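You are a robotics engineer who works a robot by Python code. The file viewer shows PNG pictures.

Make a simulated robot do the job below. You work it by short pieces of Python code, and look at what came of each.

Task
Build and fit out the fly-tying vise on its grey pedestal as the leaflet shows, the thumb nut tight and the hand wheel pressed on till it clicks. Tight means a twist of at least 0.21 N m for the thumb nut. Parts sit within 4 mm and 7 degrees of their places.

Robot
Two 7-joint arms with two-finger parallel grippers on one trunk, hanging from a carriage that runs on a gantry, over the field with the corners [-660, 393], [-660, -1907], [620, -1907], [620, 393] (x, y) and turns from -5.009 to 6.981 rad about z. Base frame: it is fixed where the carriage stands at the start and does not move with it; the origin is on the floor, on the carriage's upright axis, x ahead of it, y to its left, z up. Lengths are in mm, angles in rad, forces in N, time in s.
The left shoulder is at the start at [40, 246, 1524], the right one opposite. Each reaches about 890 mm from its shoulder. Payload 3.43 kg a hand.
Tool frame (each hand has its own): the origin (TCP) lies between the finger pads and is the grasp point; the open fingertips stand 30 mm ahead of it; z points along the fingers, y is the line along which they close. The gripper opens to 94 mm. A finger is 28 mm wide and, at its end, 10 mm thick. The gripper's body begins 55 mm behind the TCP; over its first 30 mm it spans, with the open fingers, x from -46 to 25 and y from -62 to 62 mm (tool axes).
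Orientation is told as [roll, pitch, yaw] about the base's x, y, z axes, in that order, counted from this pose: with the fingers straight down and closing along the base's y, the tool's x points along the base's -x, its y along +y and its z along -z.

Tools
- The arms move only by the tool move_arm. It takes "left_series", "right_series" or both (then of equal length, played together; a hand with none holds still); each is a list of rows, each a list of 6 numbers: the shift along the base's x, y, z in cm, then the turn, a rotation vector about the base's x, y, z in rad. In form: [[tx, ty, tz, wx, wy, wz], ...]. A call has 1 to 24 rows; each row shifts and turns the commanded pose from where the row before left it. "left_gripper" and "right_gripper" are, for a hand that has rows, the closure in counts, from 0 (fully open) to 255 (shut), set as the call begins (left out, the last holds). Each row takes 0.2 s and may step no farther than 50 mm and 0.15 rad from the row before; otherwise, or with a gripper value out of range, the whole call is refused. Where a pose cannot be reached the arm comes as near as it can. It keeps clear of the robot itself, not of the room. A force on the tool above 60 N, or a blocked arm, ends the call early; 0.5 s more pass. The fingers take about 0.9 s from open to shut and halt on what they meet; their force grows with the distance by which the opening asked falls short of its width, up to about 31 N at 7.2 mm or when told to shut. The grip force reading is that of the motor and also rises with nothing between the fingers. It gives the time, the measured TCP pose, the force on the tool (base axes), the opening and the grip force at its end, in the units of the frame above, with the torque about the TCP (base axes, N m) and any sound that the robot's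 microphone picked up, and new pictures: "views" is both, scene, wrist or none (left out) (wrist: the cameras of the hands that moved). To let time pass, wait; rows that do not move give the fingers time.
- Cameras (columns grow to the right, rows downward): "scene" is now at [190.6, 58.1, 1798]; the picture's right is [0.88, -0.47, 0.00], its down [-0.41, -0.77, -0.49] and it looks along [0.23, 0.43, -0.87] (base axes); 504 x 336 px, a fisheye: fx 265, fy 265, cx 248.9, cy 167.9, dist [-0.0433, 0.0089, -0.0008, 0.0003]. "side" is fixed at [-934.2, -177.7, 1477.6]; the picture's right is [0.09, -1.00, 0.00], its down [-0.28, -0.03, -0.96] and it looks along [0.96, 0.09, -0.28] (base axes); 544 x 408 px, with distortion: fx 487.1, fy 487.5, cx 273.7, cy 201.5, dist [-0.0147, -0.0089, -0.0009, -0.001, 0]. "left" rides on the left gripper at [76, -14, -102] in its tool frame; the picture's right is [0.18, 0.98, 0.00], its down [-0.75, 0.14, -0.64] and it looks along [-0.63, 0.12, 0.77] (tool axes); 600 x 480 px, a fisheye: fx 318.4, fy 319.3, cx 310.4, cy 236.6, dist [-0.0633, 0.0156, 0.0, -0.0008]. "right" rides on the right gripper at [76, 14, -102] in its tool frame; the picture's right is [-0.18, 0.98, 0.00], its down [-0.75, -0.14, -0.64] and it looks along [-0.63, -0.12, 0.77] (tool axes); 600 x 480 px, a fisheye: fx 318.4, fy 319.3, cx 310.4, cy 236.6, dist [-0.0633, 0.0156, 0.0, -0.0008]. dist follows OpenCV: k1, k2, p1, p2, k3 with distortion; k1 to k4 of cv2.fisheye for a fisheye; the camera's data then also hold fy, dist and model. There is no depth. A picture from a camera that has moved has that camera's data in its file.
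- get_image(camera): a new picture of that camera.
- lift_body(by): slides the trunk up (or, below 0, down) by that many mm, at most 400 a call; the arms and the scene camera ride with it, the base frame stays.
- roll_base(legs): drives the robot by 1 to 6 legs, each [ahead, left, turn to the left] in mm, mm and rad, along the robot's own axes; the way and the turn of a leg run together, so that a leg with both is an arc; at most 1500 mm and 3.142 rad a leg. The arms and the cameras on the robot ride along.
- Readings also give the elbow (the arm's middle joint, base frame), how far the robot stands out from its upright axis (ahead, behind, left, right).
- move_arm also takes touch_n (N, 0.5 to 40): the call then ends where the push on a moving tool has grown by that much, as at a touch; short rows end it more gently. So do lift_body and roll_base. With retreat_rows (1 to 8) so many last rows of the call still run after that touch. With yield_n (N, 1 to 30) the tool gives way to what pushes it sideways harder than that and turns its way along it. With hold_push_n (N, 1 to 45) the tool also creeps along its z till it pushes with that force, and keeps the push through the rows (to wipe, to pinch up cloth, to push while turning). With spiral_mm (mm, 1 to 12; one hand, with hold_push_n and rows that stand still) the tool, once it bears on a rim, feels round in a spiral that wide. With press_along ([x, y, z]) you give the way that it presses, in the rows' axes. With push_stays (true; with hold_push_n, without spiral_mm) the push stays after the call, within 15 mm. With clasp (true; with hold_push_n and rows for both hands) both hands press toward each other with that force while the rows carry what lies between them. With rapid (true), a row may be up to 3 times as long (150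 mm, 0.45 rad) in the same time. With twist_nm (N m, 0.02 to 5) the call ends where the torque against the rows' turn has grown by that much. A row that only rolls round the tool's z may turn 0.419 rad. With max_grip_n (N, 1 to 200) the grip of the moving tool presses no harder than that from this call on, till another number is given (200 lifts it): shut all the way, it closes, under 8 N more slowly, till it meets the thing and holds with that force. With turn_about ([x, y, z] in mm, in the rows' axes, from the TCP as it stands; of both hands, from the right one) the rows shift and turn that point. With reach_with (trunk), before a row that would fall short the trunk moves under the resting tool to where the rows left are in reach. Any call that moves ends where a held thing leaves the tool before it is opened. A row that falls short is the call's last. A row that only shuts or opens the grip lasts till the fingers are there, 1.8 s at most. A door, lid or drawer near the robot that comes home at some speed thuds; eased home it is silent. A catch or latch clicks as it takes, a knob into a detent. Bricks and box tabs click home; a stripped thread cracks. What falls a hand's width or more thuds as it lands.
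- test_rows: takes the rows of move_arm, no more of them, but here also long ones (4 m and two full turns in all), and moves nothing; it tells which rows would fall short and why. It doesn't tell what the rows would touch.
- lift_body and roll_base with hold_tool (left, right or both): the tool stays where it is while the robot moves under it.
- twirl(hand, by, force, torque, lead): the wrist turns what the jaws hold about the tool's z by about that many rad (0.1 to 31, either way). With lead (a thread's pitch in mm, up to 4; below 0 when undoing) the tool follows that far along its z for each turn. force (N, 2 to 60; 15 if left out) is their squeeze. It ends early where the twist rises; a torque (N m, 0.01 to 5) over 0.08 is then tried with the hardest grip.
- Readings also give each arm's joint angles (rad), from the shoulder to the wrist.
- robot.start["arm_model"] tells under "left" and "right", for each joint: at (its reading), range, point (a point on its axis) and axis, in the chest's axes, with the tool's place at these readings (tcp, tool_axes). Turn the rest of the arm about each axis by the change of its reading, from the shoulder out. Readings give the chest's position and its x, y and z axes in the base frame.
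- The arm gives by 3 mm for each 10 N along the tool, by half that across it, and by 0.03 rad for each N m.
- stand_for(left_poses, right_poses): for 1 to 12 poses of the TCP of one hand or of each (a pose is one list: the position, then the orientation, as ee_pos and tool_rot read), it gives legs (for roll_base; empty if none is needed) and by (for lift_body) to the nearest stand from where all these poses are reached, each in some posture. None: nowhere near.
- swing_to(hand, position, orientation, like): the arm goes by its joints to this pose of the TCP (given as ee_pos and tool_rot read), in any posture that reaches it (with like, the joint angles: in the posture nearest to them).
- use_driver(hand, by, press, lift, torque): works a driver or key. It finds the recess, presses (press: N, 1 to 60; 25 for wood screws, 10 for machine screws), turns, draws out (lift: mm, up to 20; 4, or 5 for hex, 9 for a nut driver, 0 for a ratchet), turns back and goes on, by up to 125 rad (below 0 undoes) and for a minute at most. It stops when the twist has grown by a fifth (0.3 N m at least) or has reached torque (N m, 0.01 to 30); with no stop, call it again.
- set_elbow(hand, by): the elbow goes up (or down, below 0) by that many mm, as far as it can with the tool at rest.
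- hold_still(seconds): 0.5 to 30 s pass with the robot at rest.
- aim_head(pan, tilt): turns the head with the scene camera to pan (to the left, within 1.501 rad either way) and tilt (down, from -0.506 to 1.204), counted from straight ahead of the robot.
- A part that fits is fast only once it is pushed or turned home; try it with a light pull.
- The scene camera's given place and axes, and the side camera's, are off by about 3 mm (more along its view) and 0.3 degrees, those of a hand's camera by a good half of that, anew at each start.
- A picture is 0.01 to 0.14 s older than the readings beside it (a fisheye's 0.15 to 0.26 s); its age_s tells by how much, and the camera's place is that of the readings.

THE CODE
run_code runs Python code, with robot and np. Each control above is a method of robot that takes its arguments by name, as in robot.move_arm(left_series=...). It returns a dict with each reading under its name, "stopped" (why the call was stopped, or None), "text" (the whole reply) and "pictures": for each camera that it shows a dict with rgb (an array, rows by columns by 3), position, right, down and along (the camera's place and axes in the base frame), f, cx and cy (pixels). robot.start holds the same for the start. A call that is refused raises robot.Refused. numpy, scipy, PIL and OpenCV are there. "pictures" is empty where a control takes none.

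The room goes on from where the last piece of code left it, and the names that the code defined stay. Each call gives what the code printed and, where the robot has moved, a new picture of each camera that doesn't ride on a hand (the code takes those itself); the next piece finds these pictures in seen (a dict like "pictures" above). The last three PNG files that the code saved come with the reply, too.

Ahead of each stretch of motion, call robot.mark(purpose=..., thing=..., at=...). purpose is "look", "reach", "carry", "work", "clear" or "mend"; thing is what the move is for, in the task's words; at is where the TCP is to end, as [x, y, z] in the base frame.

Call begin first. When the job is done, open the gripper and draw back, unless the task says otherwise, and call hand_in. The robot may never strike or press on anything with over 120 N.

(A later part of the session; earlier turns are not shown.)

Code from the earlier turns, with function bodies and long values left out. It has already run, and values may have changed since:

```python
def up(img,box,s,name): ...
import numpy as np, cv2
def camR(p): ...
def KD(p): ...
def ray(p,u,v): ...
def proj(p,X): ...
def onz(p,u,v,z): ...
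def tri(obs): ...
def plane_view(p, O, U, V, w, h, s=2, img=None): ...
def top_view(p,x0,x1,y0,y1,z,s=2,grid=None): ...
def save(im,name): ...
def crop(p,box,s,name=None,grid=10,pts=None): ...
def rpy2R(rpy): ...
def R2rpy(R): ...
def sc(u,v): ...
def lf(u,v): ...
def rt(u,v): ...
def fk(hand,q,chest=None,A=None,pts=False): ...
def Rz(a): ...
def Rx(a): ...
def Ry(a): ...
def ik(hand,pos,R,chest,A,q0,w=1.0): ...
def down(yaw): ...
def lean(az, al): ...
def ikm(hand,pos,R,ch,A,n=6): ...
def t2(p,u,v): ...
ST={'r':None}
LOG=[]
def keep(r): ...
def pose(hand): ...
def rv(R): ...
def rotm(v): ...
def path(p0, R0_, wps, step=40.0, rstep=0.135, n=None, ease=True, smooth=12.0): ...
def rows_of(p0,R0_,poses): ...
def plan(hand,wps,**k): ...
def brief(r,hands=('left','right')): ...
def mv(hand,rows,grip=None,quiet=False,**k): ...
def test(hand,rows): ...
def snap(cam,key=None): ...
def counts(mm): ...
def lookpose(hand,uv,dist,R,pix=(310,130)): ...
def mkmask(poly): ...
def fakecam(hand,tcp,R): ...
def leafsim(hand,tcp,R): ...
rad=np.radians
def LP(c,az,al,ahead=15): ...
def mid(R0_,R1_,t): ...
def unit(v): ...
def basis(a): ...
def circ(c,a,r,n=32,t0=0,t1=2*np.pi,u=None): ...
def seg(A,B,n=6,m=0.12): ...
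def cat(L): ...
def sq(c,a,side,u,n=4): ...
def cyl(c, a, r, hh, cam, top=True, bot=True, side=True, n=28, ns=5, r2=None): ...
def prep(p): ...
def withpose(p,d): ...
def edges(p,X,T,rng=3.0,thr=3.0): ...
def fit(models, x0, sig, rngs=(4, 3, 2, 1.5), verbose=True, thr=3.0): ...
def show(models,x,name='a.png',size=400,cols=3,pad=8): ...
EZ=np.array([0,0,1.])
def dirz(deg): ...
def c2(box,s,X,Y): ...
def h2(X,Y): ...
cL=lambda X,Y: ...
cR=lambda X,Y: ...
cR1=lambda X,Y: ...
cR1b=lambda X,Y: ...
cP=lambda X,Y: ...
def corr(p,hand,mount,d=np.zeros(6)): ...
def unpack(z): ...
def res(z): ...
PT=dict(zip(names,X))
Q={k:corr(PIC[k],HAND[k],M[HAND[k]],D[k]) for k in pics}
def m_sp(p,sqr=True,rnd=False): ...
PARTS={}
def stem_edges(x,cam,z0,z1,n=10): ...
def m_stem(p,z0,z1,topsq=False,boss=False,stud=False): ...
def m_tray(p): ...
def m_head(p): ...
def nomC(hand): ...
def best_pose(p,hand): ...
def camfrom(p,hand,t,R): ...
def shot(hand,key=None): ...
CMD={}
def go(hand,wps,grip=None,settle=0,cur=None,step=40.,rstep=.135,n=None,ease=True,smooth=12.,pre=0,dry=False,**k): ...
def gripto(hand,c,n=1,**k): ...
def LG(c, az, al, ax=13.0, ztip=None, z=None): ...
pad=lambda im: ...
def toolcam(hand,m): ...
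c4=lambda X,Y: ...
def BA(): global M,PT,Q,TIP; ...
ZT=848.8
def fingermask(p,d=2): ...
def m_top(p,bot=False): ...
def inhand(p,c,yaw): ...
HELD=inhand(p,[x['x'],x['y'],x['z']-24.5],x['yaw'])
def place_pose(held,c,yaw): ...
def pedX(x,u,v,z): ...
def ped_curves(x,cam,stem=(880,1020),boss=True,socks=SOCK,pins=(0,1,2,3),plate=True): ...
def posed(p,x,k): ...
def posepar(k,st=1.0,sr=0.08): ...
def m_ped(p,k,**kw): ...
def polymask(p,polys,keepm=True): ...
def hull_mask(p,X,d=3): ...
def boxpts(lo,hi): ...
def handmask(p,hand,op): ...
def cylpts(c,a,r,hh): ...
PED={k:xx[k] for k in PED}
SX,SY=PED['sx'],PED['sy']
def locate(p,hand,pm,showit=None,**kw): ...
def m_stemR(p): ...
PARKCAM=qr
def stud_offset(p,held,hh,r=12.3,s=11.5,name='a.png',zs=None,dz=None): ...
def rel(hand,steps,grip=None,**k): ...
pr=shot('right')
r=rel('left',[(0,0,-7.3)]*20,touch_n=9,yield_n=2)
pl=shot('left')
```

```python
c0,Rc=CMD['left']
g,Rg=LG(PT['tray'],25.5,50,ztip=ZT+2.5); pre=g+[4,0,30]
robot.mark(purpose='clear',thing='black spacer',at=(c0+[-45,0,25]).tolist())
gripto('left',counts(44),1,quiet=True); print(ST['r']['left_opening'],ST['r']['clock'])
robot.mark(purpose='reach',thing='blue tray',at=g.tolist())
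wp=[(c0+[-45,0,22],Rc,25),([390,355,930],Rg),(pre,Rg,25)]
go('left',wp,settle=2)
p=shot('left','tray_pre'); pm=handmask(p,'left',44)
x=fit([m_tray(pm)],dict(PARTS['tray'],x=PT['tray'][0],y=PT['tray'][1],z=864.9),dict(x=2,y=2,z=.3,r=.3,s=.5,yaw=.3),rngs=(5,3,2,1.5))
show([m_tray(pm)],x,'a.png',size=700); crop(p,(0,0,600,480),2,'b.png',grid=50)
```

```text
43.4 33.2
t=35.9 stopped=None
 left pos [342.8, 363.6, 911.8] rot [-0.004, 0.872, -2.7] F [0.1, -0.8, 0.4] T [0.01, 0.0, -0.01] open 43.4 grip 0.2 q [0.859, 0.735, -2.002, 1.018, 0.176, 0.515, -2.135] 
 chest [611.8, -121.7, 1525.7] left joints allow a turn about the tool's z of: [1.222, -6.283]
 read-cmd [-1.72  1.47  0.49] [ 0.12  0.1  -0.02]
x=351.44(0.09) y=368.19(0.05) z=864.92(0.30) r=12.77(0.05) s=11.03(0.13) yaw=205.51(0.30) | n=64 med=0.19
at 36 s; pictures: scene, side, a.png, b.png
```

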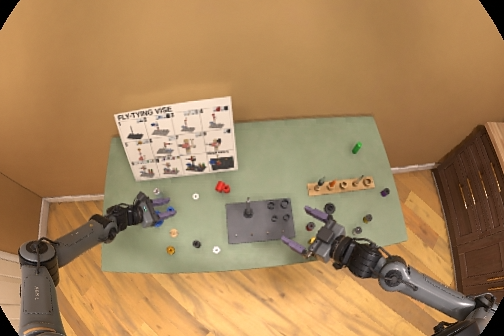

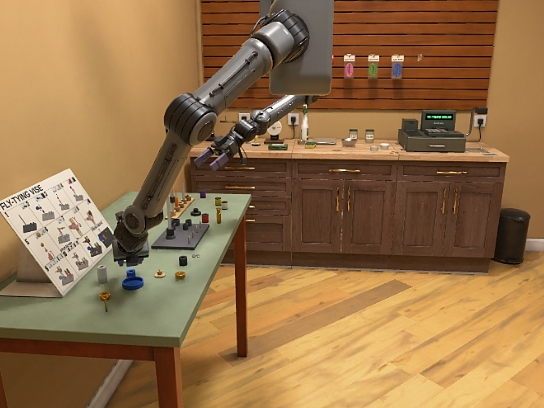

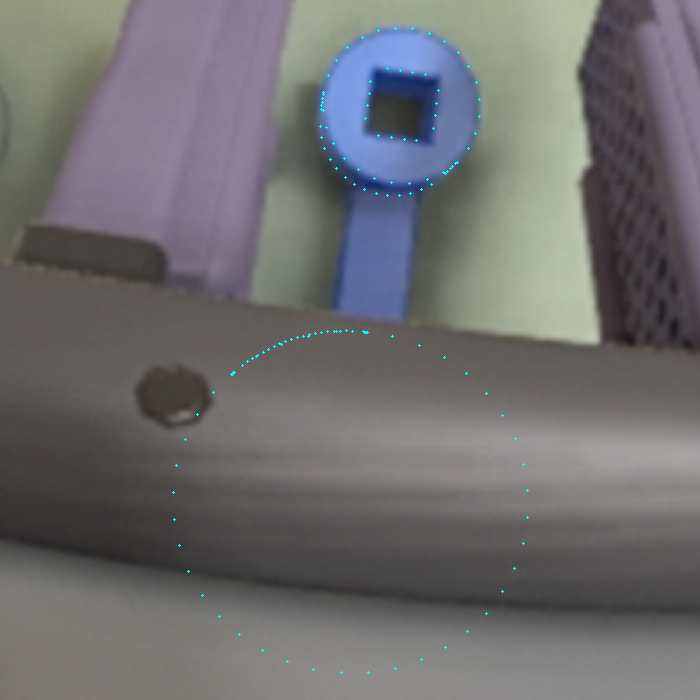

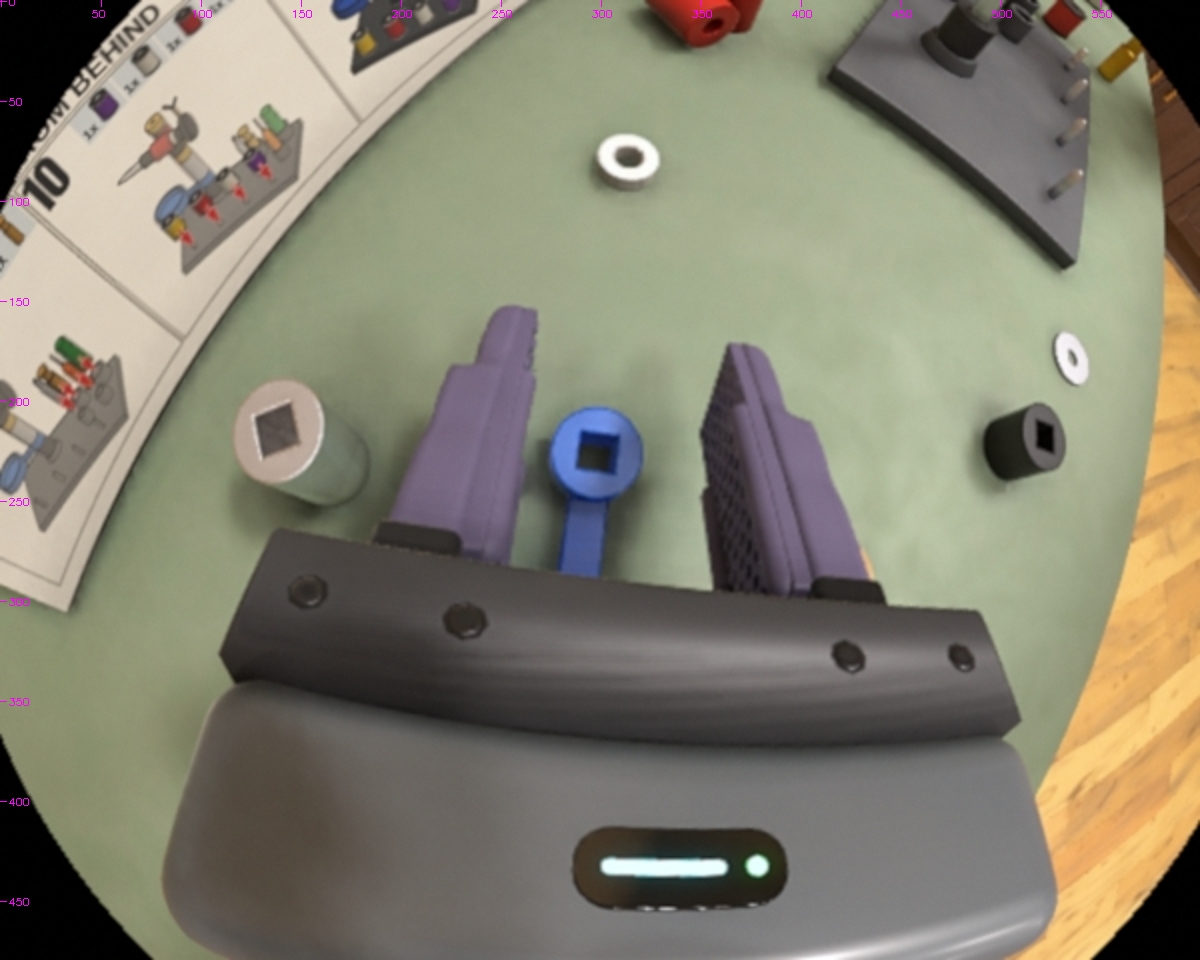

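```python
xg=fit([m_sp(pm)],dict(PARTS['grey'],x=PT['grey'][0],y=PT['grey'][1],z=896.6),dict(x=2,y=2,z=.3,r=.3,h=.5,s=.5,yaw=5),rngs=(5,3,2,1.5)); PARTS['grey2']=xg
g,Rg=LG([x['x'],x['y']],25.5,50,ztip=ZT+2.5)
off=CMD['left'][0]-p['t']; print(off,g)
go('left',[(g+off,Rg)],step=12)
r=gripto('left',255,2)
p=fingermask(shot('left','tray_in'))
def m_hub(p):
    def f(x):
        c=np.array([x['x'],x['y'],x['z']]); u=dirz(x['yaw']); v=np.cross(EZ,u)
        L=[circ(c,EZ,x['r'],40),sq(c,EZ,x['s'],u,6)]+[seg(c+u*15+v*s*x['w']-EZ*x['da'],c+u*32+v*s*x['w']-EZ*x['da'],6) for s in (-1,1)]
        return (p,*cat(L))
    return f
x=fit([m_top(p)],dict(x,yaw=25.5),dict(x=2,y=2,r=.3,s=.5,yaw=3),rngs=(4,2,1.5))
show([m_top(p)],x,'a.png',size=600,pad=40)
HELD=inhand(p,[x['x'],x['y'],x['z']-16],x['yaw']); print(HELD[0],p['t'])
```

```text
x=305.78(0.05) y=434.94(0.16) z=896.62(0.30) r=12.69(0.05) h=47.82(0.39) s=10.68(0.13) yaw=52.24(1.60) | n=66 med=0.21
[ 0.59 -0.65 -0.57] [339.71 362.59 881.31]
t=37.2 stopped=None
 left pos [340.2, 362.4, 881.1] rot [-0.004, 0.872, -2.7] F [-0.7, 0.1, -0.8] T [0.04, -0.05, 0.01] open 43.4 grip 0.0 q [0.77, 0.635, -1.963, 0.815, 0.211, 0.6, -2.124] 
 chest [611.7, -121.7, 1525.7] left joints allow a turn about the tool's z of: [1.396, -6.283]
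 read-cmd [-0.09  0.46  0.37] [ 0.12  0.1  -0.02]
t=38.3 stopped=None
 left pos [340.5, 362.4, 881.0] rot [-0.004, 0.872, -2.7] F [-0.5, 0.4, -0.8] T [-0.01, 0.03, 0.0] open 24.5 grip 31.0 q [0.77, 0.635, -1.963, 0.815, 0.209, 0.599, -2.124] 
 chest [611.8, -121.7, 1525.7] left joints allow a turn about the tool's z of: [1.396, -6.283]
x=351.37(0.05) y=366.95(0.05) r=12.27(0.05) s=11.31(0.09) yaw=24.71(1.14) | n=54 med=0.21
[-16.66   0.21  29.7 ] [340.47 361.9  880.78]
at 38 s; pictures: scene, side, a.png
```

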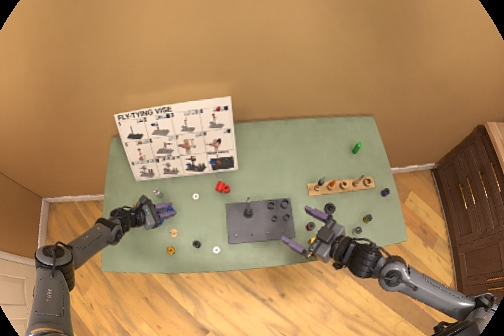

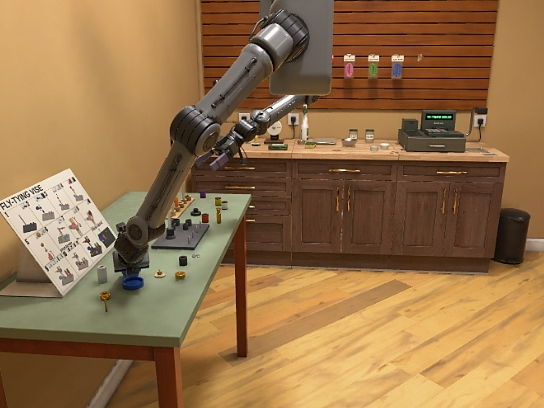

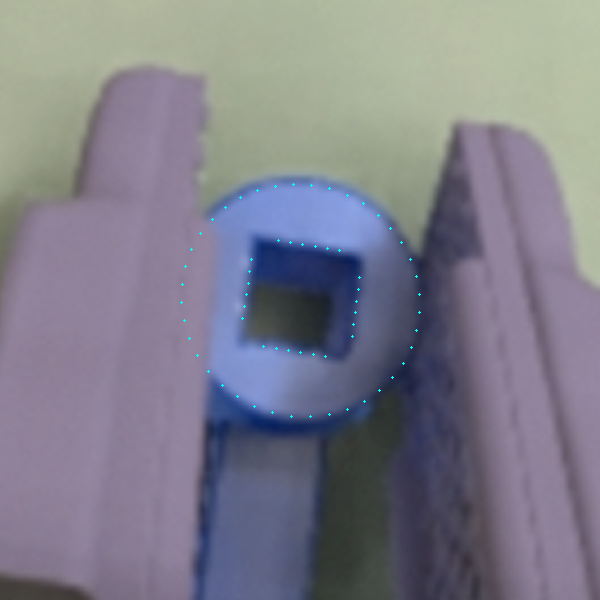

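```python
t1,R1_=place_pose(HELD,[SX,SY,1054],0); print(t1,R2rpy(R1_))
c0=CMD['left'][0]
wp=[(c0+[0,-3,40],CMD['left'][1],30),([540,336,1085],R1_),(t1+[-25,0,10],R1_),(t1,R1_,20)]
robot.mark(purpose='carry',thing='blue tray',at=place_pose(HELD,[SX,SY,896],0)[0].tolist())
go('left',wp)
c=pose('left')[0]+pose('left')[1]@HELD[0]; print(c)
d=np.array([SX,SY])-c[:2]
assert np.linalg.norm(d)<4
r=rel('left',[(d[0]*.5,d[1]*.5,-4)]+[(0,0,-(c[2]-4-1030.5)/4)]*4+[(0,0,0)]*2,touch_n=4)
pl=shot('left'); d,x=stud_offset(pl,HELD,16,s=11.3)
pr=shot('right'); crop(pr,(280,60,420,180),6,'b.png')
```

```text
[ 628.21  332.26 1085.86] [-0.    0.87 -3.13]
t=41.1 stopped=None
 left pos [628.8, 332.7, 1086.4] rot [-0.002, 0.871, -3.127] F [0.0, 0.0, -0.3] T [0.0, -0.02, -0.01] open 24.4 grip 31.2 q [1.292, 0.511, -2.039, 1.592, -0.215, 0.192, -2.096] 
 chest [611.3, -122.7, 1525.9] left joints allow a turn about the tool's z of: [1.222, -5.934]
 read-cmd [0.59 0.44 0.54] [-0.07  0.05  0.14]
[ 640.8   332.73 1054.53]
t=42.6 stopped=None
 left pos [627.0, 330.8, 1062.5] rot [-0.002, 0.871, -3.129] F [1.3, -0.8, -0.5] T [0.01, -0.01, -0.03] open 24.4 grip 30.6 q [1.246, 0.489, -2.051, 1.531, -0.187, 0.209, -2.126] 
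 chest [611.3, -122.6, 1525.9] left joints allow a turn about the tool's z of: [1.222, -6.109]
x=639.46(0.04) y=330.60(0.06) r=12.36(0.05) s=11.29(0.10) yaw=-0.68(1.19) | n=50 med=0.21
x=640.64(0.07) y=331.61(0.07) r=2.30(0.05) | n=20 med=0.15
top z 1046.1767357858394 stud minus hole 1.1765070212885576 1.0134791565290016 yaw -0.6757986924366531
at 43 s; pictures: scene, side, a.png, b.png
```

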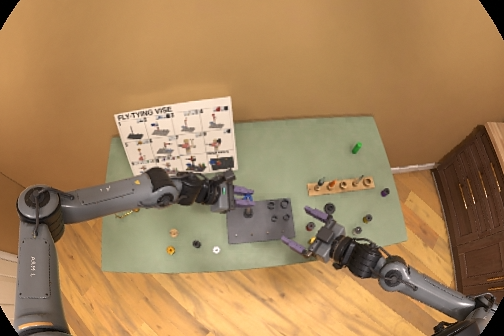

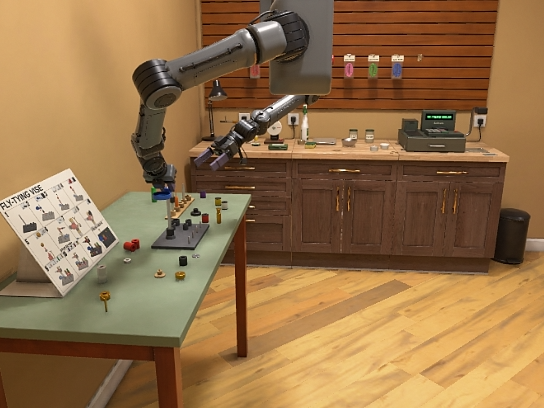

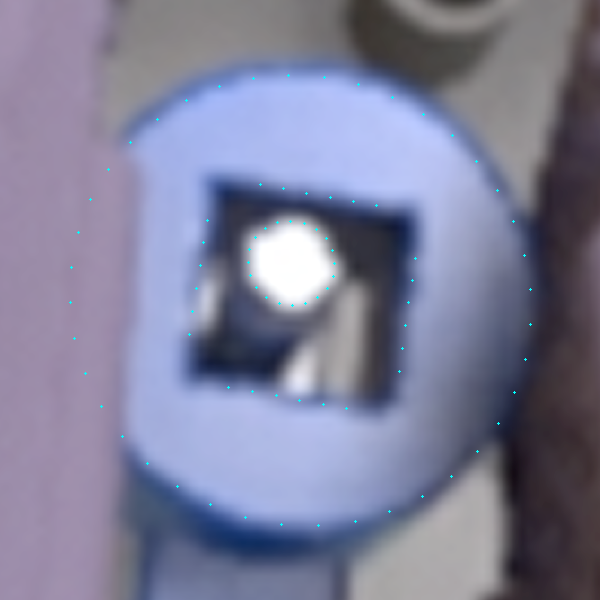

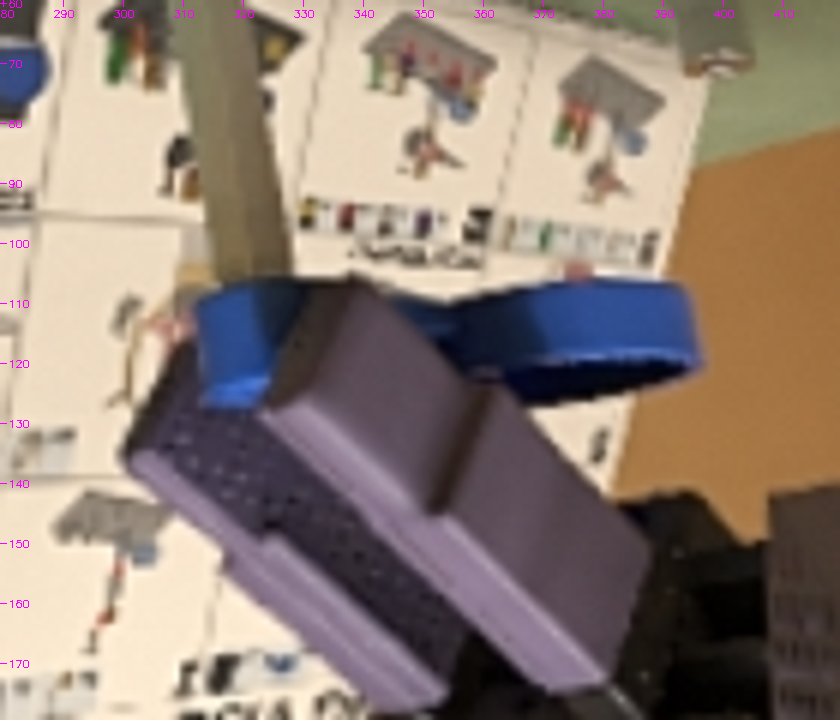

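```python
r=rel('left',[(1.3,1.0,-1,0,0,rad(0.5)),(0,0,-2),(0,0,-3),(0,0,-4),(0,0,-5)],touch_n=5)
if r['left_ee_pos'][2]<1054:
    n=19; r=rel('left',[(0,0,-(r['left_ee_pos'][2]-924)/n)]*n,touch_n=7,yield_n=2)
pl=shot('left'); crop(pl,(150,0,480,300),3,'a.png',grid=50)
```

```text
t=44.0 stopped=None
 left pos [628.4, 333.2, 1046.8] rot [-0.002, 0.869, -3.118] F [-0.8, -0.6, -0.1] T [-0.04, 0.0, 0.0] open 24.4 grip 31.1 q [1.222, 0.466, -2.065, 1.487, -0.159, 0.216, -2.128] 
 chest [611.3, -122.6, 1525.7] left joints allow a turn about the tool's z of: [1.222, -6.109]
t=49.5 stopped=stopped in row 19 (left hand): the force on the tool changed by as much as was asked; the commanded pose now lies on the row's line, as far along as the tool got
 left pos [628.0, 332.6, 930.3] rot [-0.002, 0.87, -3.119] F [-0.1, -1.2, 1.4] T [-0.03, -0.06, -0.02] open 24.5 grip 30.8 q [0.981, 0.279, -2.087, 1.04, -0.047, 0.384, -2.218] 
 chest [611.3, -122.6, 1525.6] left joints allow a turn about the tool's z of: [1.222, -6.283] stopped in row 19 (left hand): the force on the tool changed by as much as was asked; the commanded pose now lies on the row's line, as far along as the tool got
at 50 s; pictures: scene, side, a.png
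```

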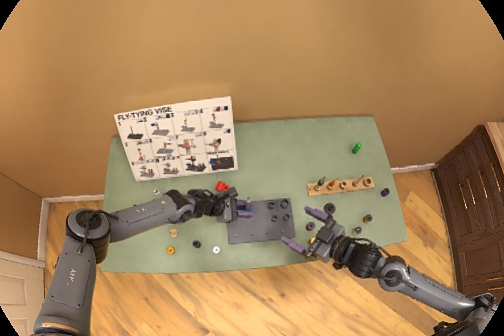

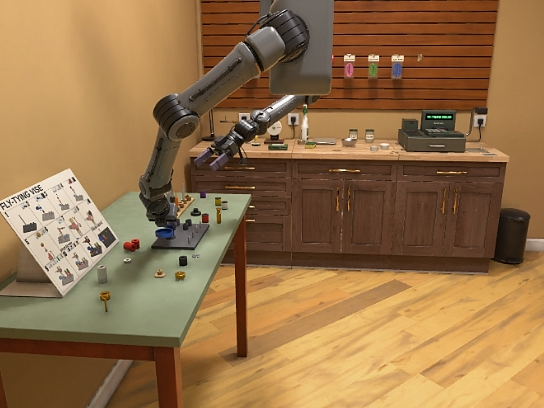

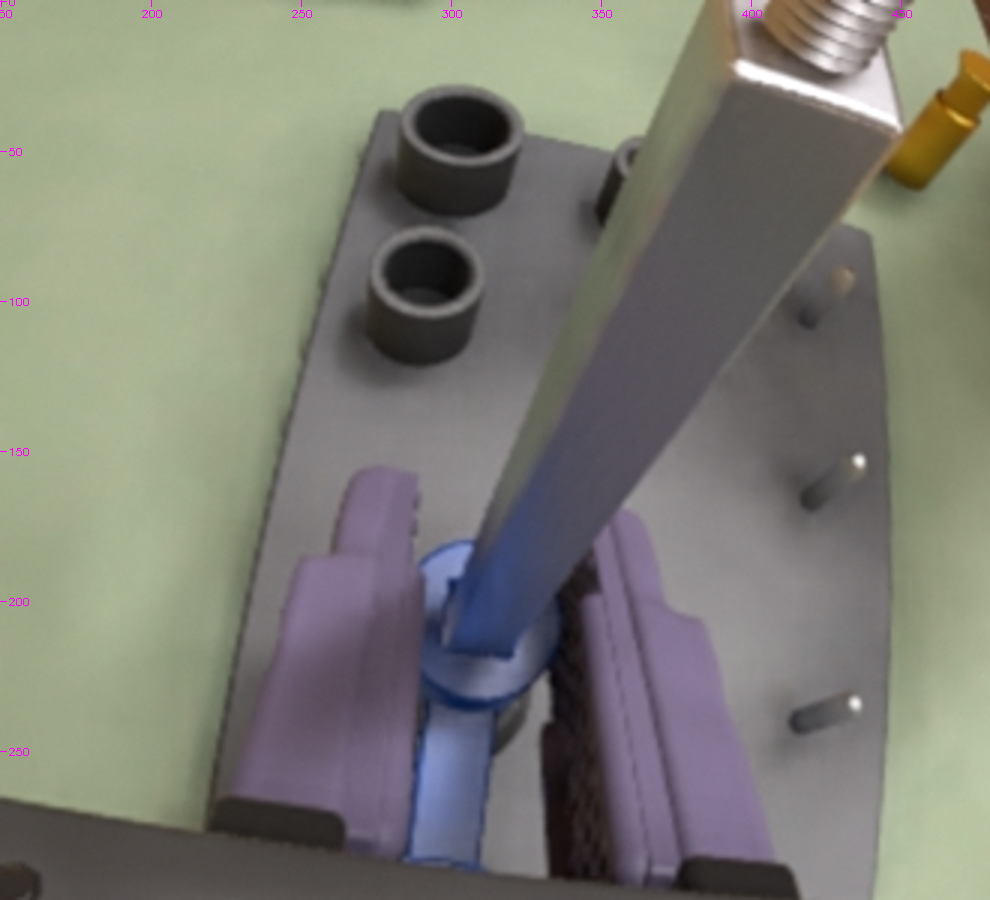

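```python
c0,Rc=CMD['left']
xg=PARTS['grey2']
g,Rg=LG([xg['x'],xg['y']],52,50,ztip=ZT+14); pre=g-Rg[:,2]*12+[0,0,32]
robot.mark(purpose='clear',thing='blue tray',at=(c0+[-45,0,35]).tolist())
gripto('left',counts(44),1,quiet=True)
robot.mark(purpose='reach',thing='grey spacer',at=g.tolist())
wp=[(c0+[-10,0,24],Rc,20),(c0+[-60,0,38],Rc,30),([345,400,955],Rg),(pre,Rg,25)]
go('left',wp,dry=True)
go('left',wp,settle=2)
p=shot('left','grey_pre'); pm=handmask(p,'left',44)
x=fit([m_sp(pm)],xg,dict(x=2,y=2,z=.3,r=.3,s=.5,yaw=3),rngs=(5,3,2,1.5))
show([m_sp(pm)],x,'a.png',size=600); crop(p,(0,0,600,480),2,'b.png',grid=50)
pr=shot('right'); crop(pr,(260,0,420,140),6,'c.png')
```

```text
left 13 rows: every row is in reach
t=53.4 stopped=None
 left pos [292.1, 418.7, 932.0] rot [0.001, 0.877, -2.236] F [0.0, -0.7, -0.5] T [-0.01, 0.0, 0.01] open 44.5 grip 0.0 q [0.826, 0.803, -1.883, 1.08, 0.243, 0.209, -1.871] 
 chest [611.3, -122.5, 1526.1] left joints allow a turn about the tool's z of: [1.571, -6.283]
 read-cmd [-0.02  1.24 -0.52] [ 0.17 -0.18 -0.16]
x=305.14(0.09) y=435.34(0.07) z=896.61(0.30) r=12.48(0.05) s=11.11(0.12) yaw=52.90(1.40) | n=68 med=0.18
at 53 s; pictures: scene, side, a.png, b.png, c.png
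```

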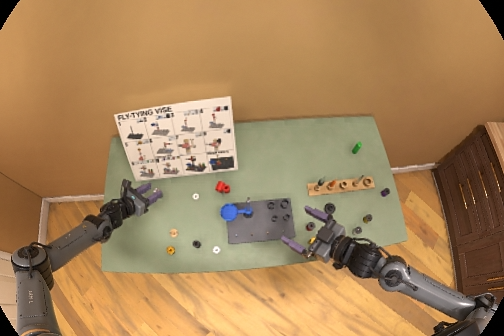

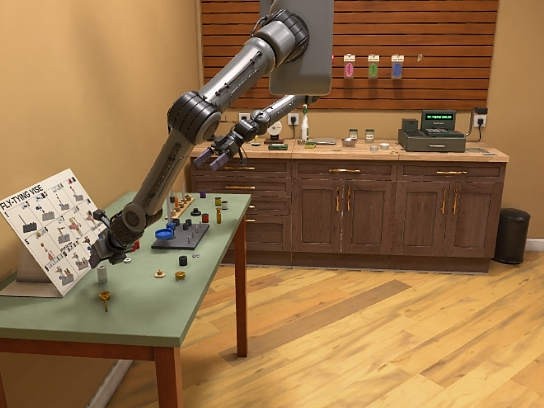

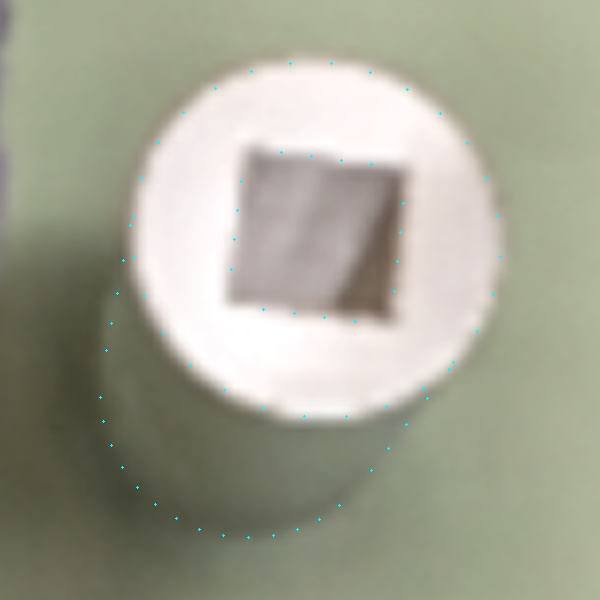

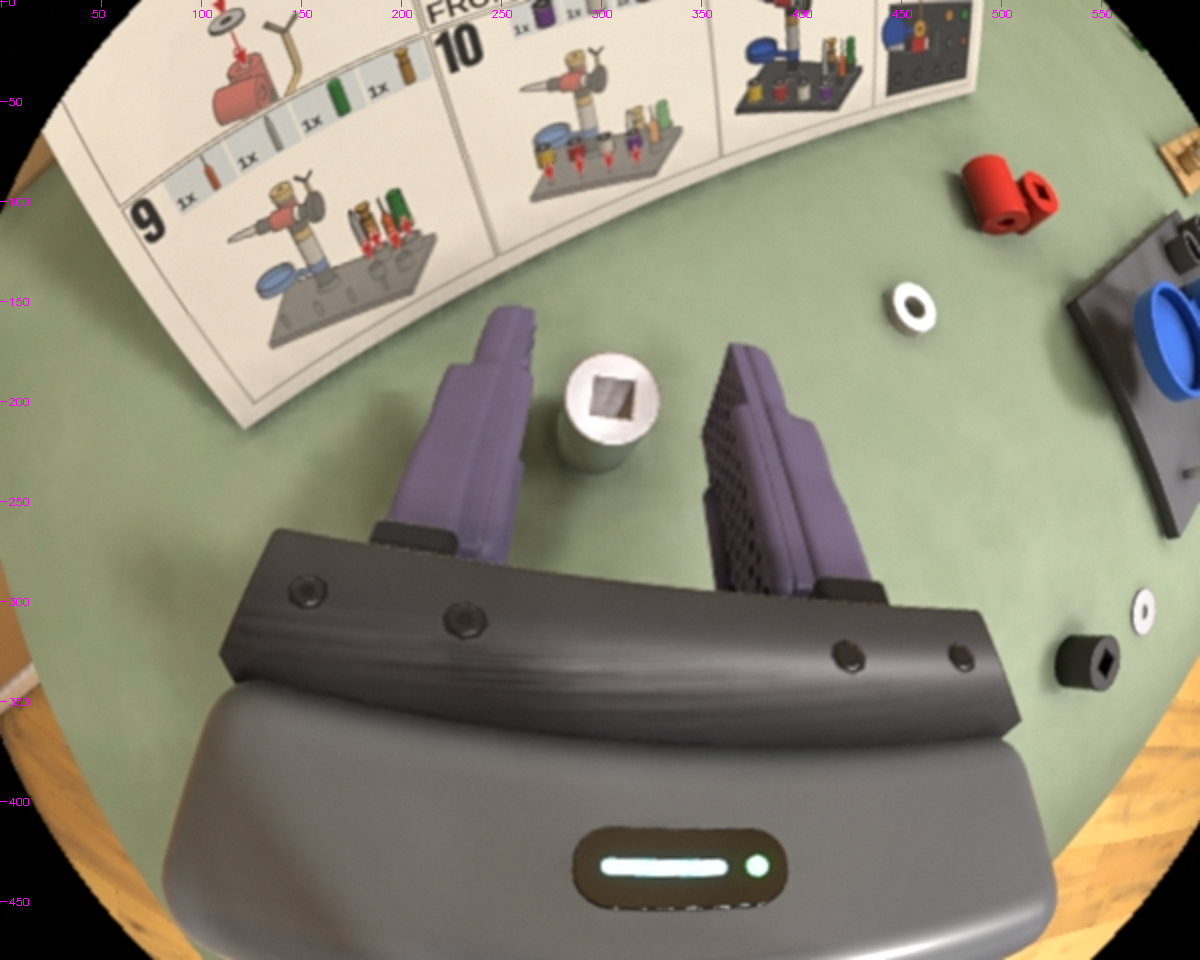

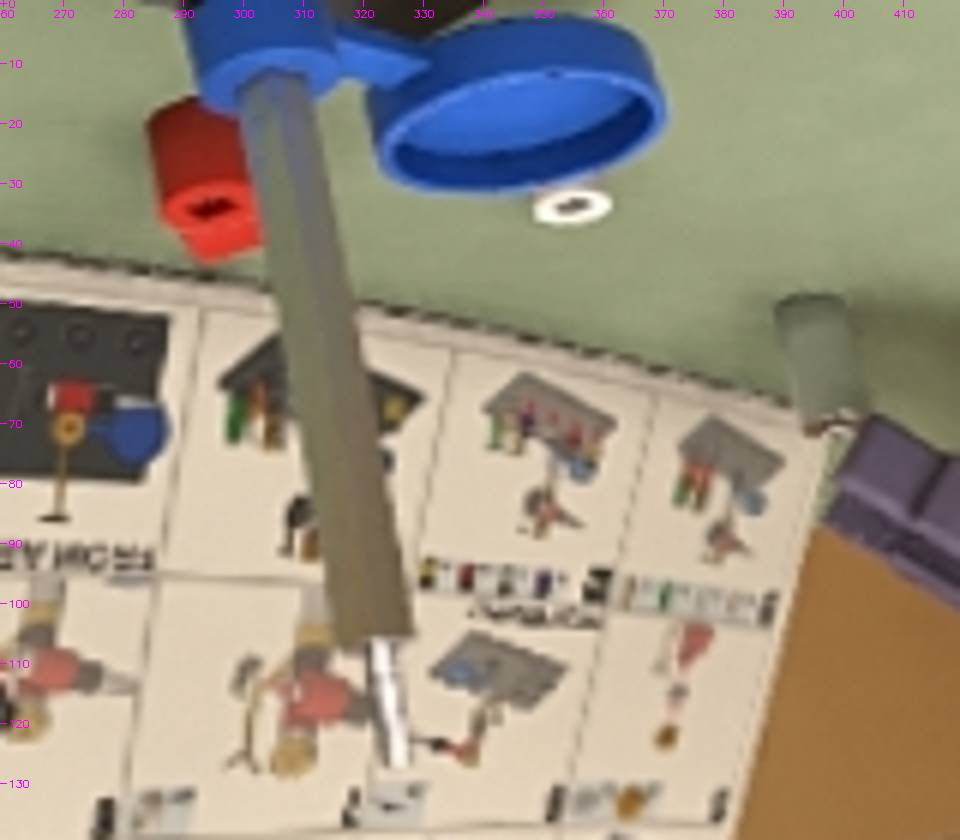

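```python
def m_hubtop(p): return lambda x:(p,*cat([circ([x['x'],x['y'],x['z']],EZ,x['r'],40)]))
xt=fit([m_hubtop(PARKCAM|{'lin':prep(pr),'rgb':pr['rgb']})],dict(x=SX,y=SY,z=912,r=12.4),dict(z=3,x=.3,y=.3),rngs=(3,2))
g,Rg=LG([x['x'],x['y']],52.5,50,ztip=ZT+14)
off=CMD['left'][0]-p['t']
go('left',[(g+off,Rg)],step=14)
r=gripto('left',255,2)
p=fingermask(shot('left','grey_in'))
x=fit([m_top(p)],x,dict(x=2,y=2,r=.3,s=.5,yaw=3),rngs=(4,2,1.5))
show([m_top(p)],x,'a.png',size=500,pad=30)
HELD=inhand(p,[x['x'],x['y'],x['z']-47.8],x['yaw']); print(HELD[0],p['t'])
assert abs(HELD[0][1])<1 and 23<r['left_opening']<26
t1,R1_=place_pose(HELD,[SX+.8,SY+.4,1054],0); print(t1,R2rpy(R1_))
c0=CMD['left'][0]
wp=[(c0+[0,-8,40],CMD['left'][1],30),([540,345,1092],R1_),(t1+[-25,0,10],R1_),(t1,R1_,20)]
robot.mark(purpose='carry',thing='grey spacer',at=place_pose(HELD,[SX,SY,913],0)[0].tolist())
go('left',wp)
c=pose('left')[0]+pose('left')[1]@HELD[0]; print(c)
d=np.array([SX+1,SY+.5])-c[:2]
assert np.linalg.norm(d)<4
r=rel('left',[(d[0]*.5,d[1]*.5,-4)]+[(0,0,-(c[2]-4-1030)/4)]*4+[(0,0,0)]*2,touch_n=4)
def check_hover(hh,op=24.5,boss=False,extra=None):
    pl=shot('left'); pr=shot('right')
    ctop=pl['t']+pl['R']@HELD[0]+EZ*hh
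    plm=hull_mask(handmask(pl,'left',op),cylpts(ctop,EZ,13,hh))
    plm=hull_mask(plm,cylpts([SX-65,SY,911],EZ,30,15)); plm=hull_mask(plm,cylpts([SX,SY,990],EZ,13,120))
    if extra is not None: plm=hull_mask(plm,extra)
    ql=locate(pl,'left',plm,boss=False,stem=None)
    c=ql['t']+ql['R']@HELD[0]
    print('bottom centre',c,'need',np.array([SX,SY])-c[:2],'rot',np.degrees(rv(ql['R']@HELD[1])))
    qr=dict(PARKCAM,rgb=pr['rgb'],lin=prep(pr))
    X=np.vstack([cyl(c,-EZ,12.7,hh,qr['position'],top=True,bot=False,ns=12)[0],stem_edges(PED,qr['position'],980,1026.8,12)[0]])
    a=crop(qr,(295,85,355,165),10,pts=proj(qr,X))
    b=crop(ql,(270,160,350,240),10,pts=proj(ql,np.vstack([circ([SX,SY,PED['zt']],EZ,2.3,16)[0],sq(c+EZ*hh,EZ,11.3,dirz(0))[0]])))
    save(np.hstack([a,b]),'b.png'); return ql,qr,c
ql,qr,c=check_hover(47.8)
```

```text
x=640.33(0.24) y=332.34(0.24) z=914.10(0.24) | n=35 med=0.23
t=54.5 stopped=None
 left pos [298.8, 423.9, 893.3] rot [0.003, 0.876, -2.227] F [0.1, 0.5, 0.2] T [-0.02, 0.02, -0.01] open 44.5 grip 0.1 q [0.742, 0.661, -1.848, 0.84, 0.276, 0.288, -1.845] 
 chest [611.4, -122.5, 1526.1] left joints allow a turn about the tool's z of: [1.571, -6.283]
 read-cmd [ 1.67 -0.36 -0.33] [ 0.08 -0.2  -0.23]
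t=55.5 stopped=None
 left pos [298.5, 424.2, 893.7] rot [0.002, 0.876, -2.227] F [0.5, 0.0, 0.7] T [0.01, -0.01, -0.01] open 24.7 grip 31.0 q [0.744, 0.663, -1.848, 0.841, 0.276, 0.286, -1.845] 
 chest [611.3, -122.5, 1526.1] left joints allow a turn about the tool's z of: [1.571, -6.283]
x=306.93(0.04) y=434.35(0.03) r=12.56(0.03) s=11.28(0.08) yaw=52.73(0.94) | n=56 med=0.11
[-25.69   0.21  38.57] [298.72 424.08 893.25]
[ 627.89  333.01 1098.44] [0.   0.88 3.14]
t=58.5 stopped=None
 left pos [629.4, 333.1, 1097.6] rot [0.002, 0.878, 3.138] F [0.4, -0.3, -1.3] T [0.01, 0.01, 0.0] open 24.7 grip 30.8 q [1.304, 0.518, -2.023, 1.599, -0.236, 0.216, -2.101] 
 chest [611.7, -121.3, 1526.8] left joints allow a turn about the tool's z of: [1.222, -5.76]
 read-cmd [ 1.51  0.09 -0.84] [-0.04 -0.15  0.04]
[ 642.67  332.77 1053.2 ]
t=60.1 stopped=None
 left pos [627.8, 332.7, 1075.8] rot [0.002, 0.878, 3.138] F [-0.2, -0.3, -0.7] T [0.02, 0.04, -0.02] open 24.7 grip 30.8 q [1.262, 0.499, -2.035, 1.545, -0.211, 0.232, -2.131] 
 chest [611.6, -121.3, 1526.8] left joints allow a turn about the tool's z of: [1.222, -5.934]
Ex=-0.71(0.42) Ey=-0.20(0.39) Ez=-1.18(0.50) Ea=-0.02(0.06) Eb=0.06(0.06) Ec=0.00(0.06) | n=113 med=0.14
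bottom centre [ 640.73  332.27 1029.58] need [-0.49  0.03] rot [-0.05 -0.1   0.04]
at 60 s; pictures: scene, side, a.png, b.png
```

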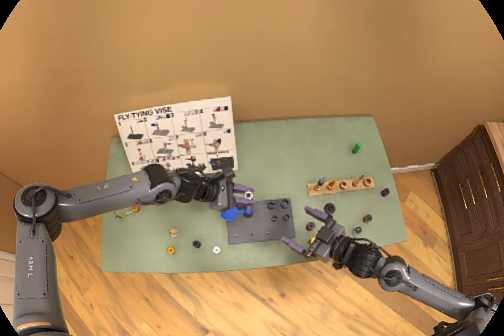

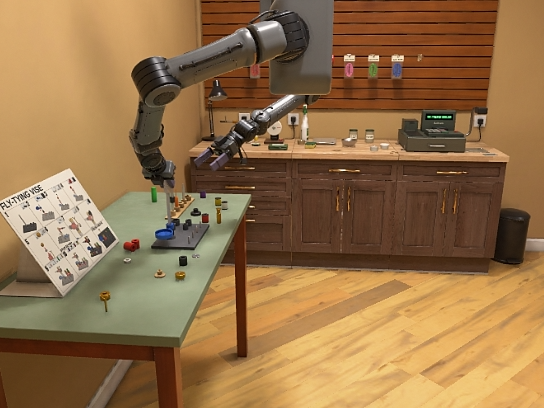

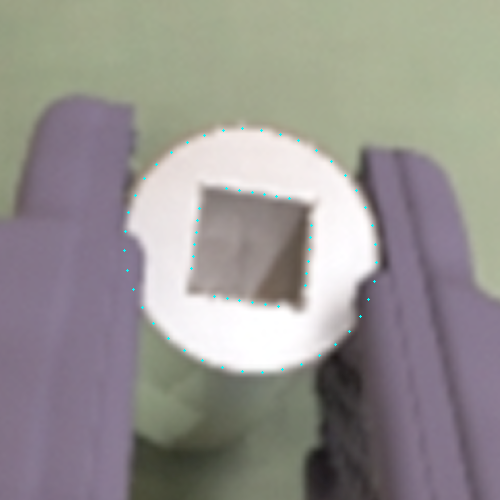

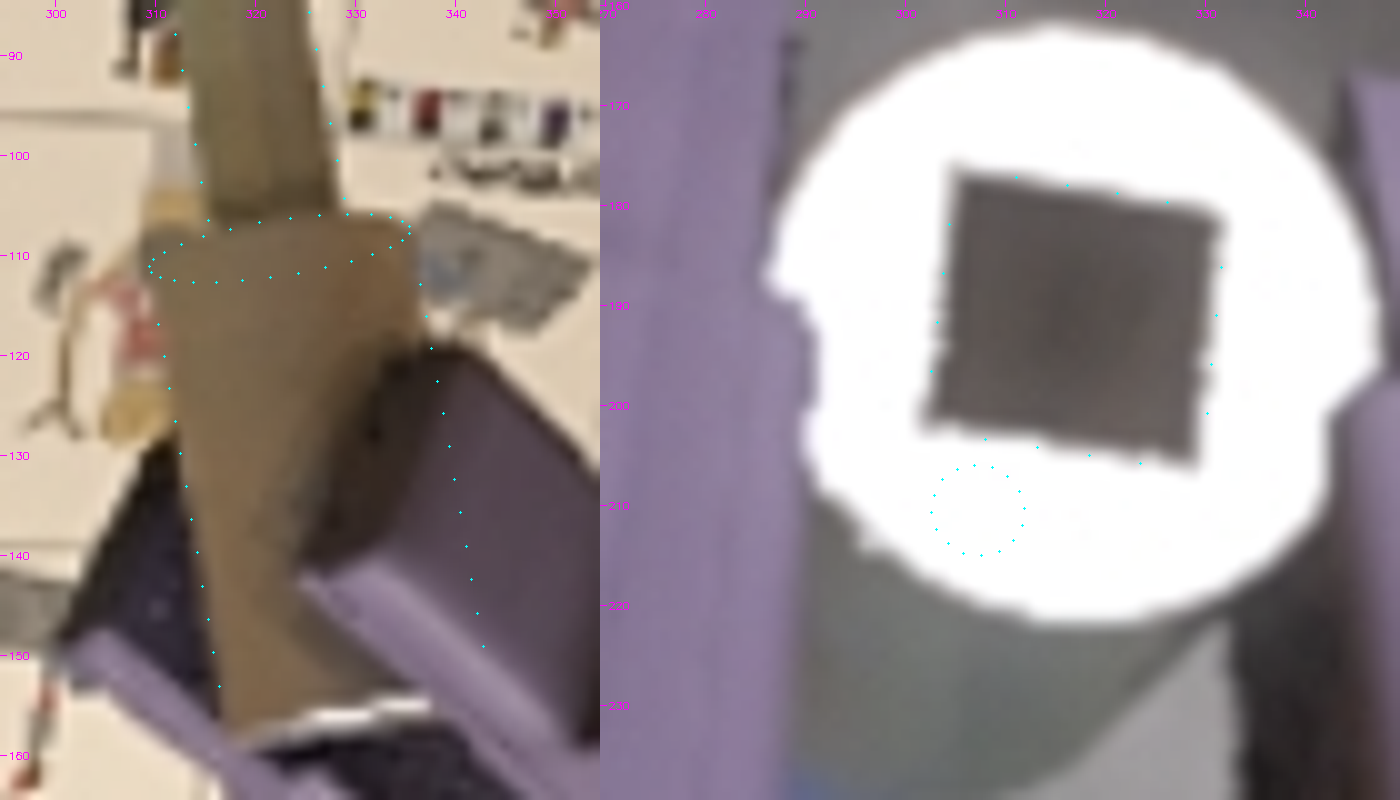

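```python
r=rel('left',[(-0.3,0,-1.5),(0,0,-2),(0,0,-3),(0,0,-4),(0,0,-5)],touch_n=5)
if r['left_ee_pos'][2]<1067:
    n=17; r=rel('left',[(0,0,-(r['left_ee_pos'][2]-953)/n)]*n,touch_n=7,yield_n=2)
print(pose('left')[0]+pose('left')[1]@HELD[0])
pr=shot('right'); crop(pr,(260,0,420,140),6,'a.png')
def m_crad(p):
    def f(x):
        c=np.array([x['x'],x['y'],x['z']]); u=dirz(x['yaw']); v=np.cross(EZ,u)
        a=rotm(v*np.radians(x['tilt']))@EZ; u2=np.cross(v,a)
        L=[cyl(c,a,x['r'],x['h'],p['position']),sq(c,a,x['s'],u2)]
        b=c-a*x['dr']; L.append(cyl(b+u2*70,u2,x['rr'],54,p['position'],top=False,bot=False,ns=10))
        return (p,*cat(L))
    return f
ms=[m_crad(Q[k]) for k in ('leafL2','left1','right1','park')]
PARTS['crad']=fit(ms,dict(x=205.6,y=384.2,z=863.5,r=12.7,h=14,s=10.8,yaw=205.5,tilt=0,dr=11,rr=2),dict(x=1,y=1,z=1,r=.5,h=2,s=.5,yaw=3,tilt=3,dr=3,rr=.5),rngs=(3,2,1.5))
show(ms,PARTS['crad'],'b.png',size=500,cols=2)
```

```text
t=61.5 stopped=stopped in row 4 (left hand): the force on the tool changed by as much as was asked; the commanded pose now lies on the row's line, as far along as the tool got
 left pos [627.3, 333.6, 1071.2] rot [0.002, 0.878, 3.138] F [-0.5, 0.5, -0.7] T [0.03, -0.01, 0.04] open 24.7 grip 31.3 q [1.253, 0.492, -2.035, 1.529, -0.208, 0.236, -2.136] 
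 chest [611.6, -121.3, 1526.8] left joints allow a turn about the tool's z of: [1.222, -5.934] stopped in row 4 (left hand): the force on the tool changed by as much as was asked; the commanded pose now lies on the row's line, as far along as the tool got
[ 640.57  333.27 1026.8 ]
x=205.42(0.11) y=384.70(0.06) z=864.27(0.15) r=12.83(0.06) h=15.29(0.23) s=10.66(0.17) yaw=204.63(0.17) tilt=1.32(0.52) dr=13.06(0.47) rr=1.88(0.07) | n=350 med=0.22
at 61 s; pictures: scene, side, a.png, b.png
```

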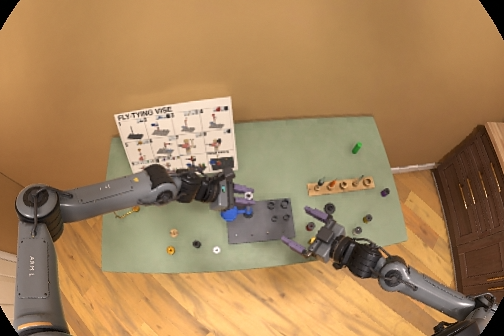

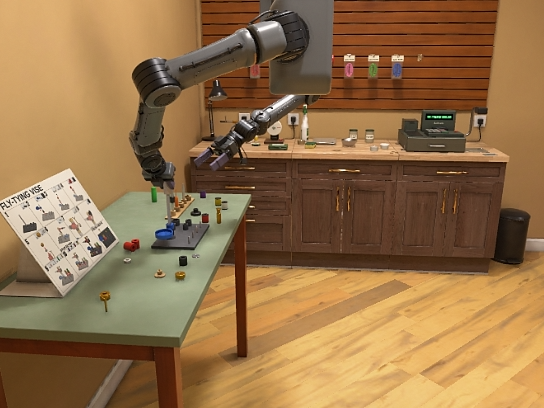

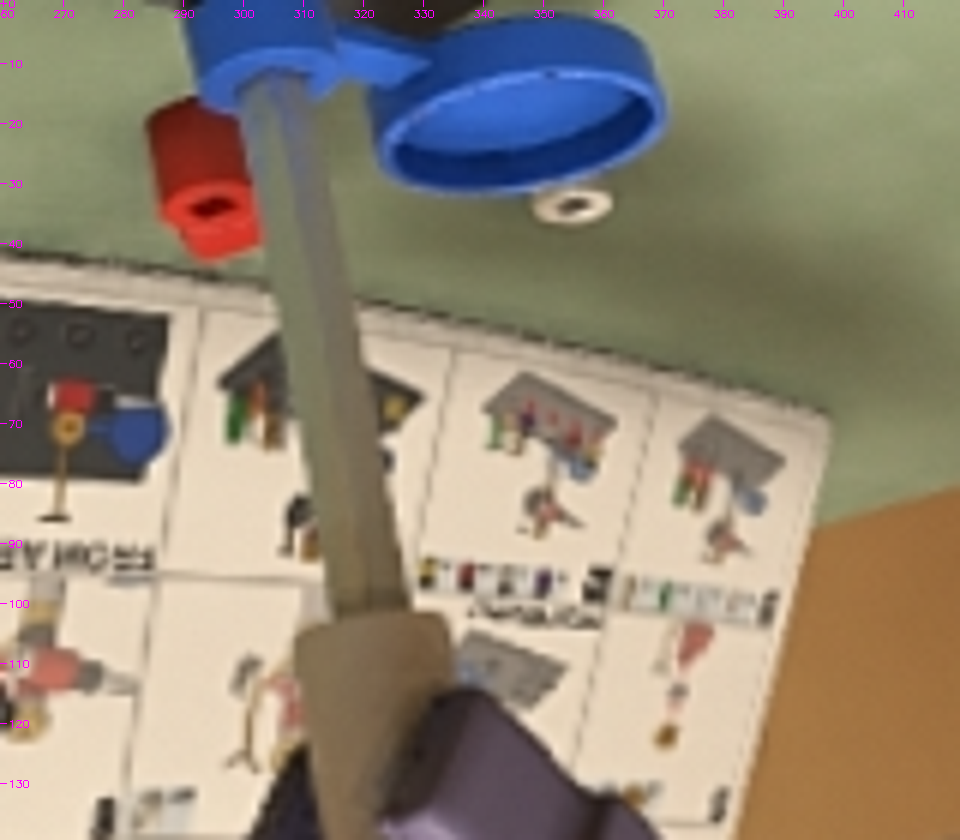

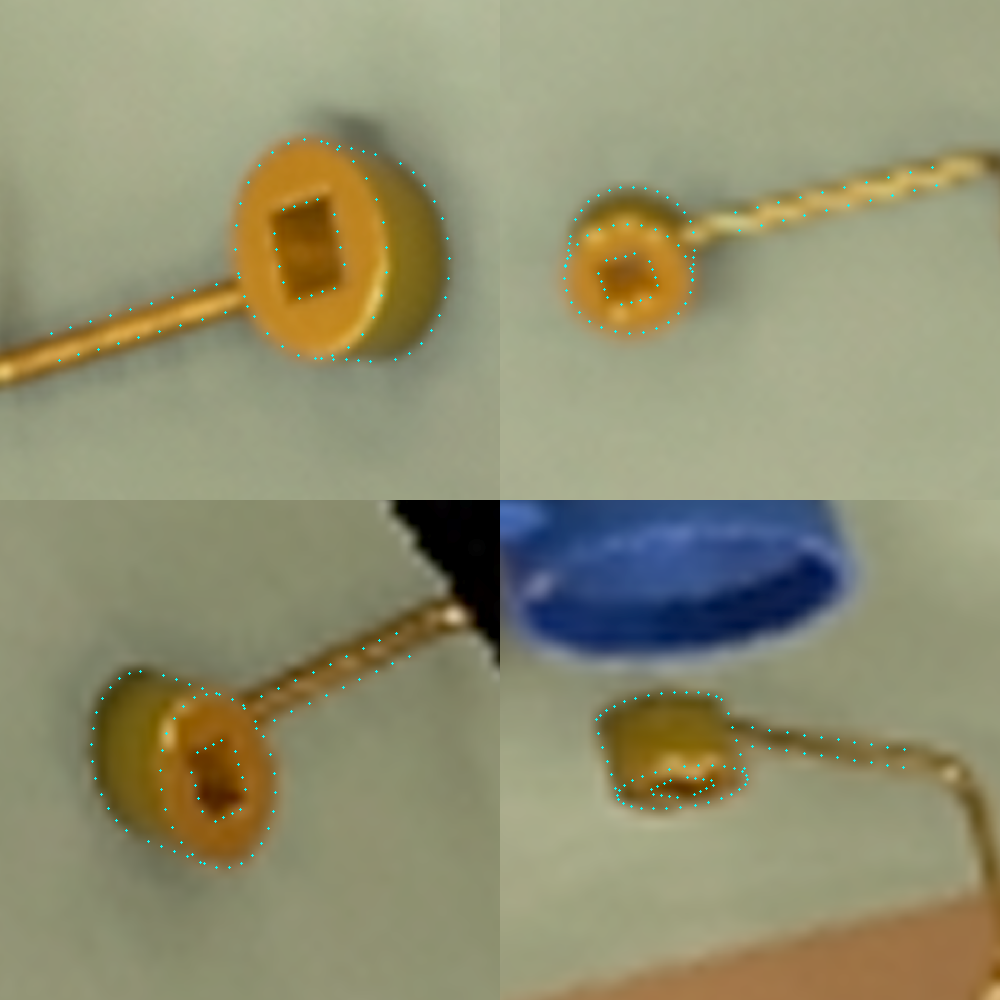

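```python
ql,qr,c=check_hover(47.8)
def sideR(qr,c,hh,r=12.7):
    # lateral offset of an upright held part as the parked right camera sees it
    d=unit((c-qr['position'])*[1,1,0]); n=np.cross(EZ,d)
    m=lambda x:(qr,*cyl(c+n*x['o']+EZ*1,-EZ,x['r'],hh,qr['position'],top=False,bot=False,ns=14))
    x=fit([m],dict(o=0,r=r),dict(o=1.5,r=.3),rngs=(2,1.5))
    print('n',n,'lateral from stem',(c+n*x['o']-[SX,SY,0])@n,'left cam says',(c-[SX,SY,0])@n)
sideR(qr,c,13)
for e in LOG[-6:]: print(e[1][0],e[4]['left_ee_pos'],fk('left',e[4]['left_joint angles'],np.array([612.2,-119.8,1524]),Rz(1.578))[0])
```

```text
Ex=-0.53(0.42) Ey=-0.47(0.39) Ez=-1.38(0.50) Ea=-0.03(0.06) Eb=0.06(0.06) Ec=0.00(0.06) | n=112 med=0.15
bottom centre [ 640.31  332.64 1024.53] need [-0.07 -0.35] rot [-0.03 -0.09  0.11]
o=-0.63(0.09) r=12.73(0.09) | n=28 med=0.16
n [-0.72 -0.7   0.  ] lateral from stem -0.9201873542909713 left cam says -0.295018427428251
[-0.42226930709557564, -5.684341886080802e-15, 1.013446337029393, 2.0212740576849327e-19, -9.792650957787065e-17, 0.0] [292.1, 418.7, 932.0] [291.91 419.13 930.88]
[0.09198862619177248, 0.12475158536622075, -0.712989568566934, 9.462194185030306e-17, -4.8387430770053287e-17, 0.0015998851476615656] [298.8, 423.9, 893.3] [298.14 425.53 891.76]
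[0.0, 0.0, 0.0, 0.0, 0.0, 0.0] [298.5, 424.2, 893.7] [296.7  426.72 892.82]
[0.0, -0.31880788901640356, 1.5940394450819895, 1.229842802885606e-16, -1.4495531524612734e-16, 1.001350091112124e-16] [629.4, 333.1, 1097.6] [ 629.42  335.39 1094.83]
[-0.07161204809780201, 0.0015098532187892034, -0.4, 0.0, 0.0, 0.0] [627.8, 332.7, 1075.8] [ 627.07  334.04 1071.74]
[-0.03, 0.0, -0.15, 0.0, 0.0, 0.0] [627.3, 333.6, 1071.2] [ 627.3   335.18 1067.11]
at 61 s; pictures: b.png
```

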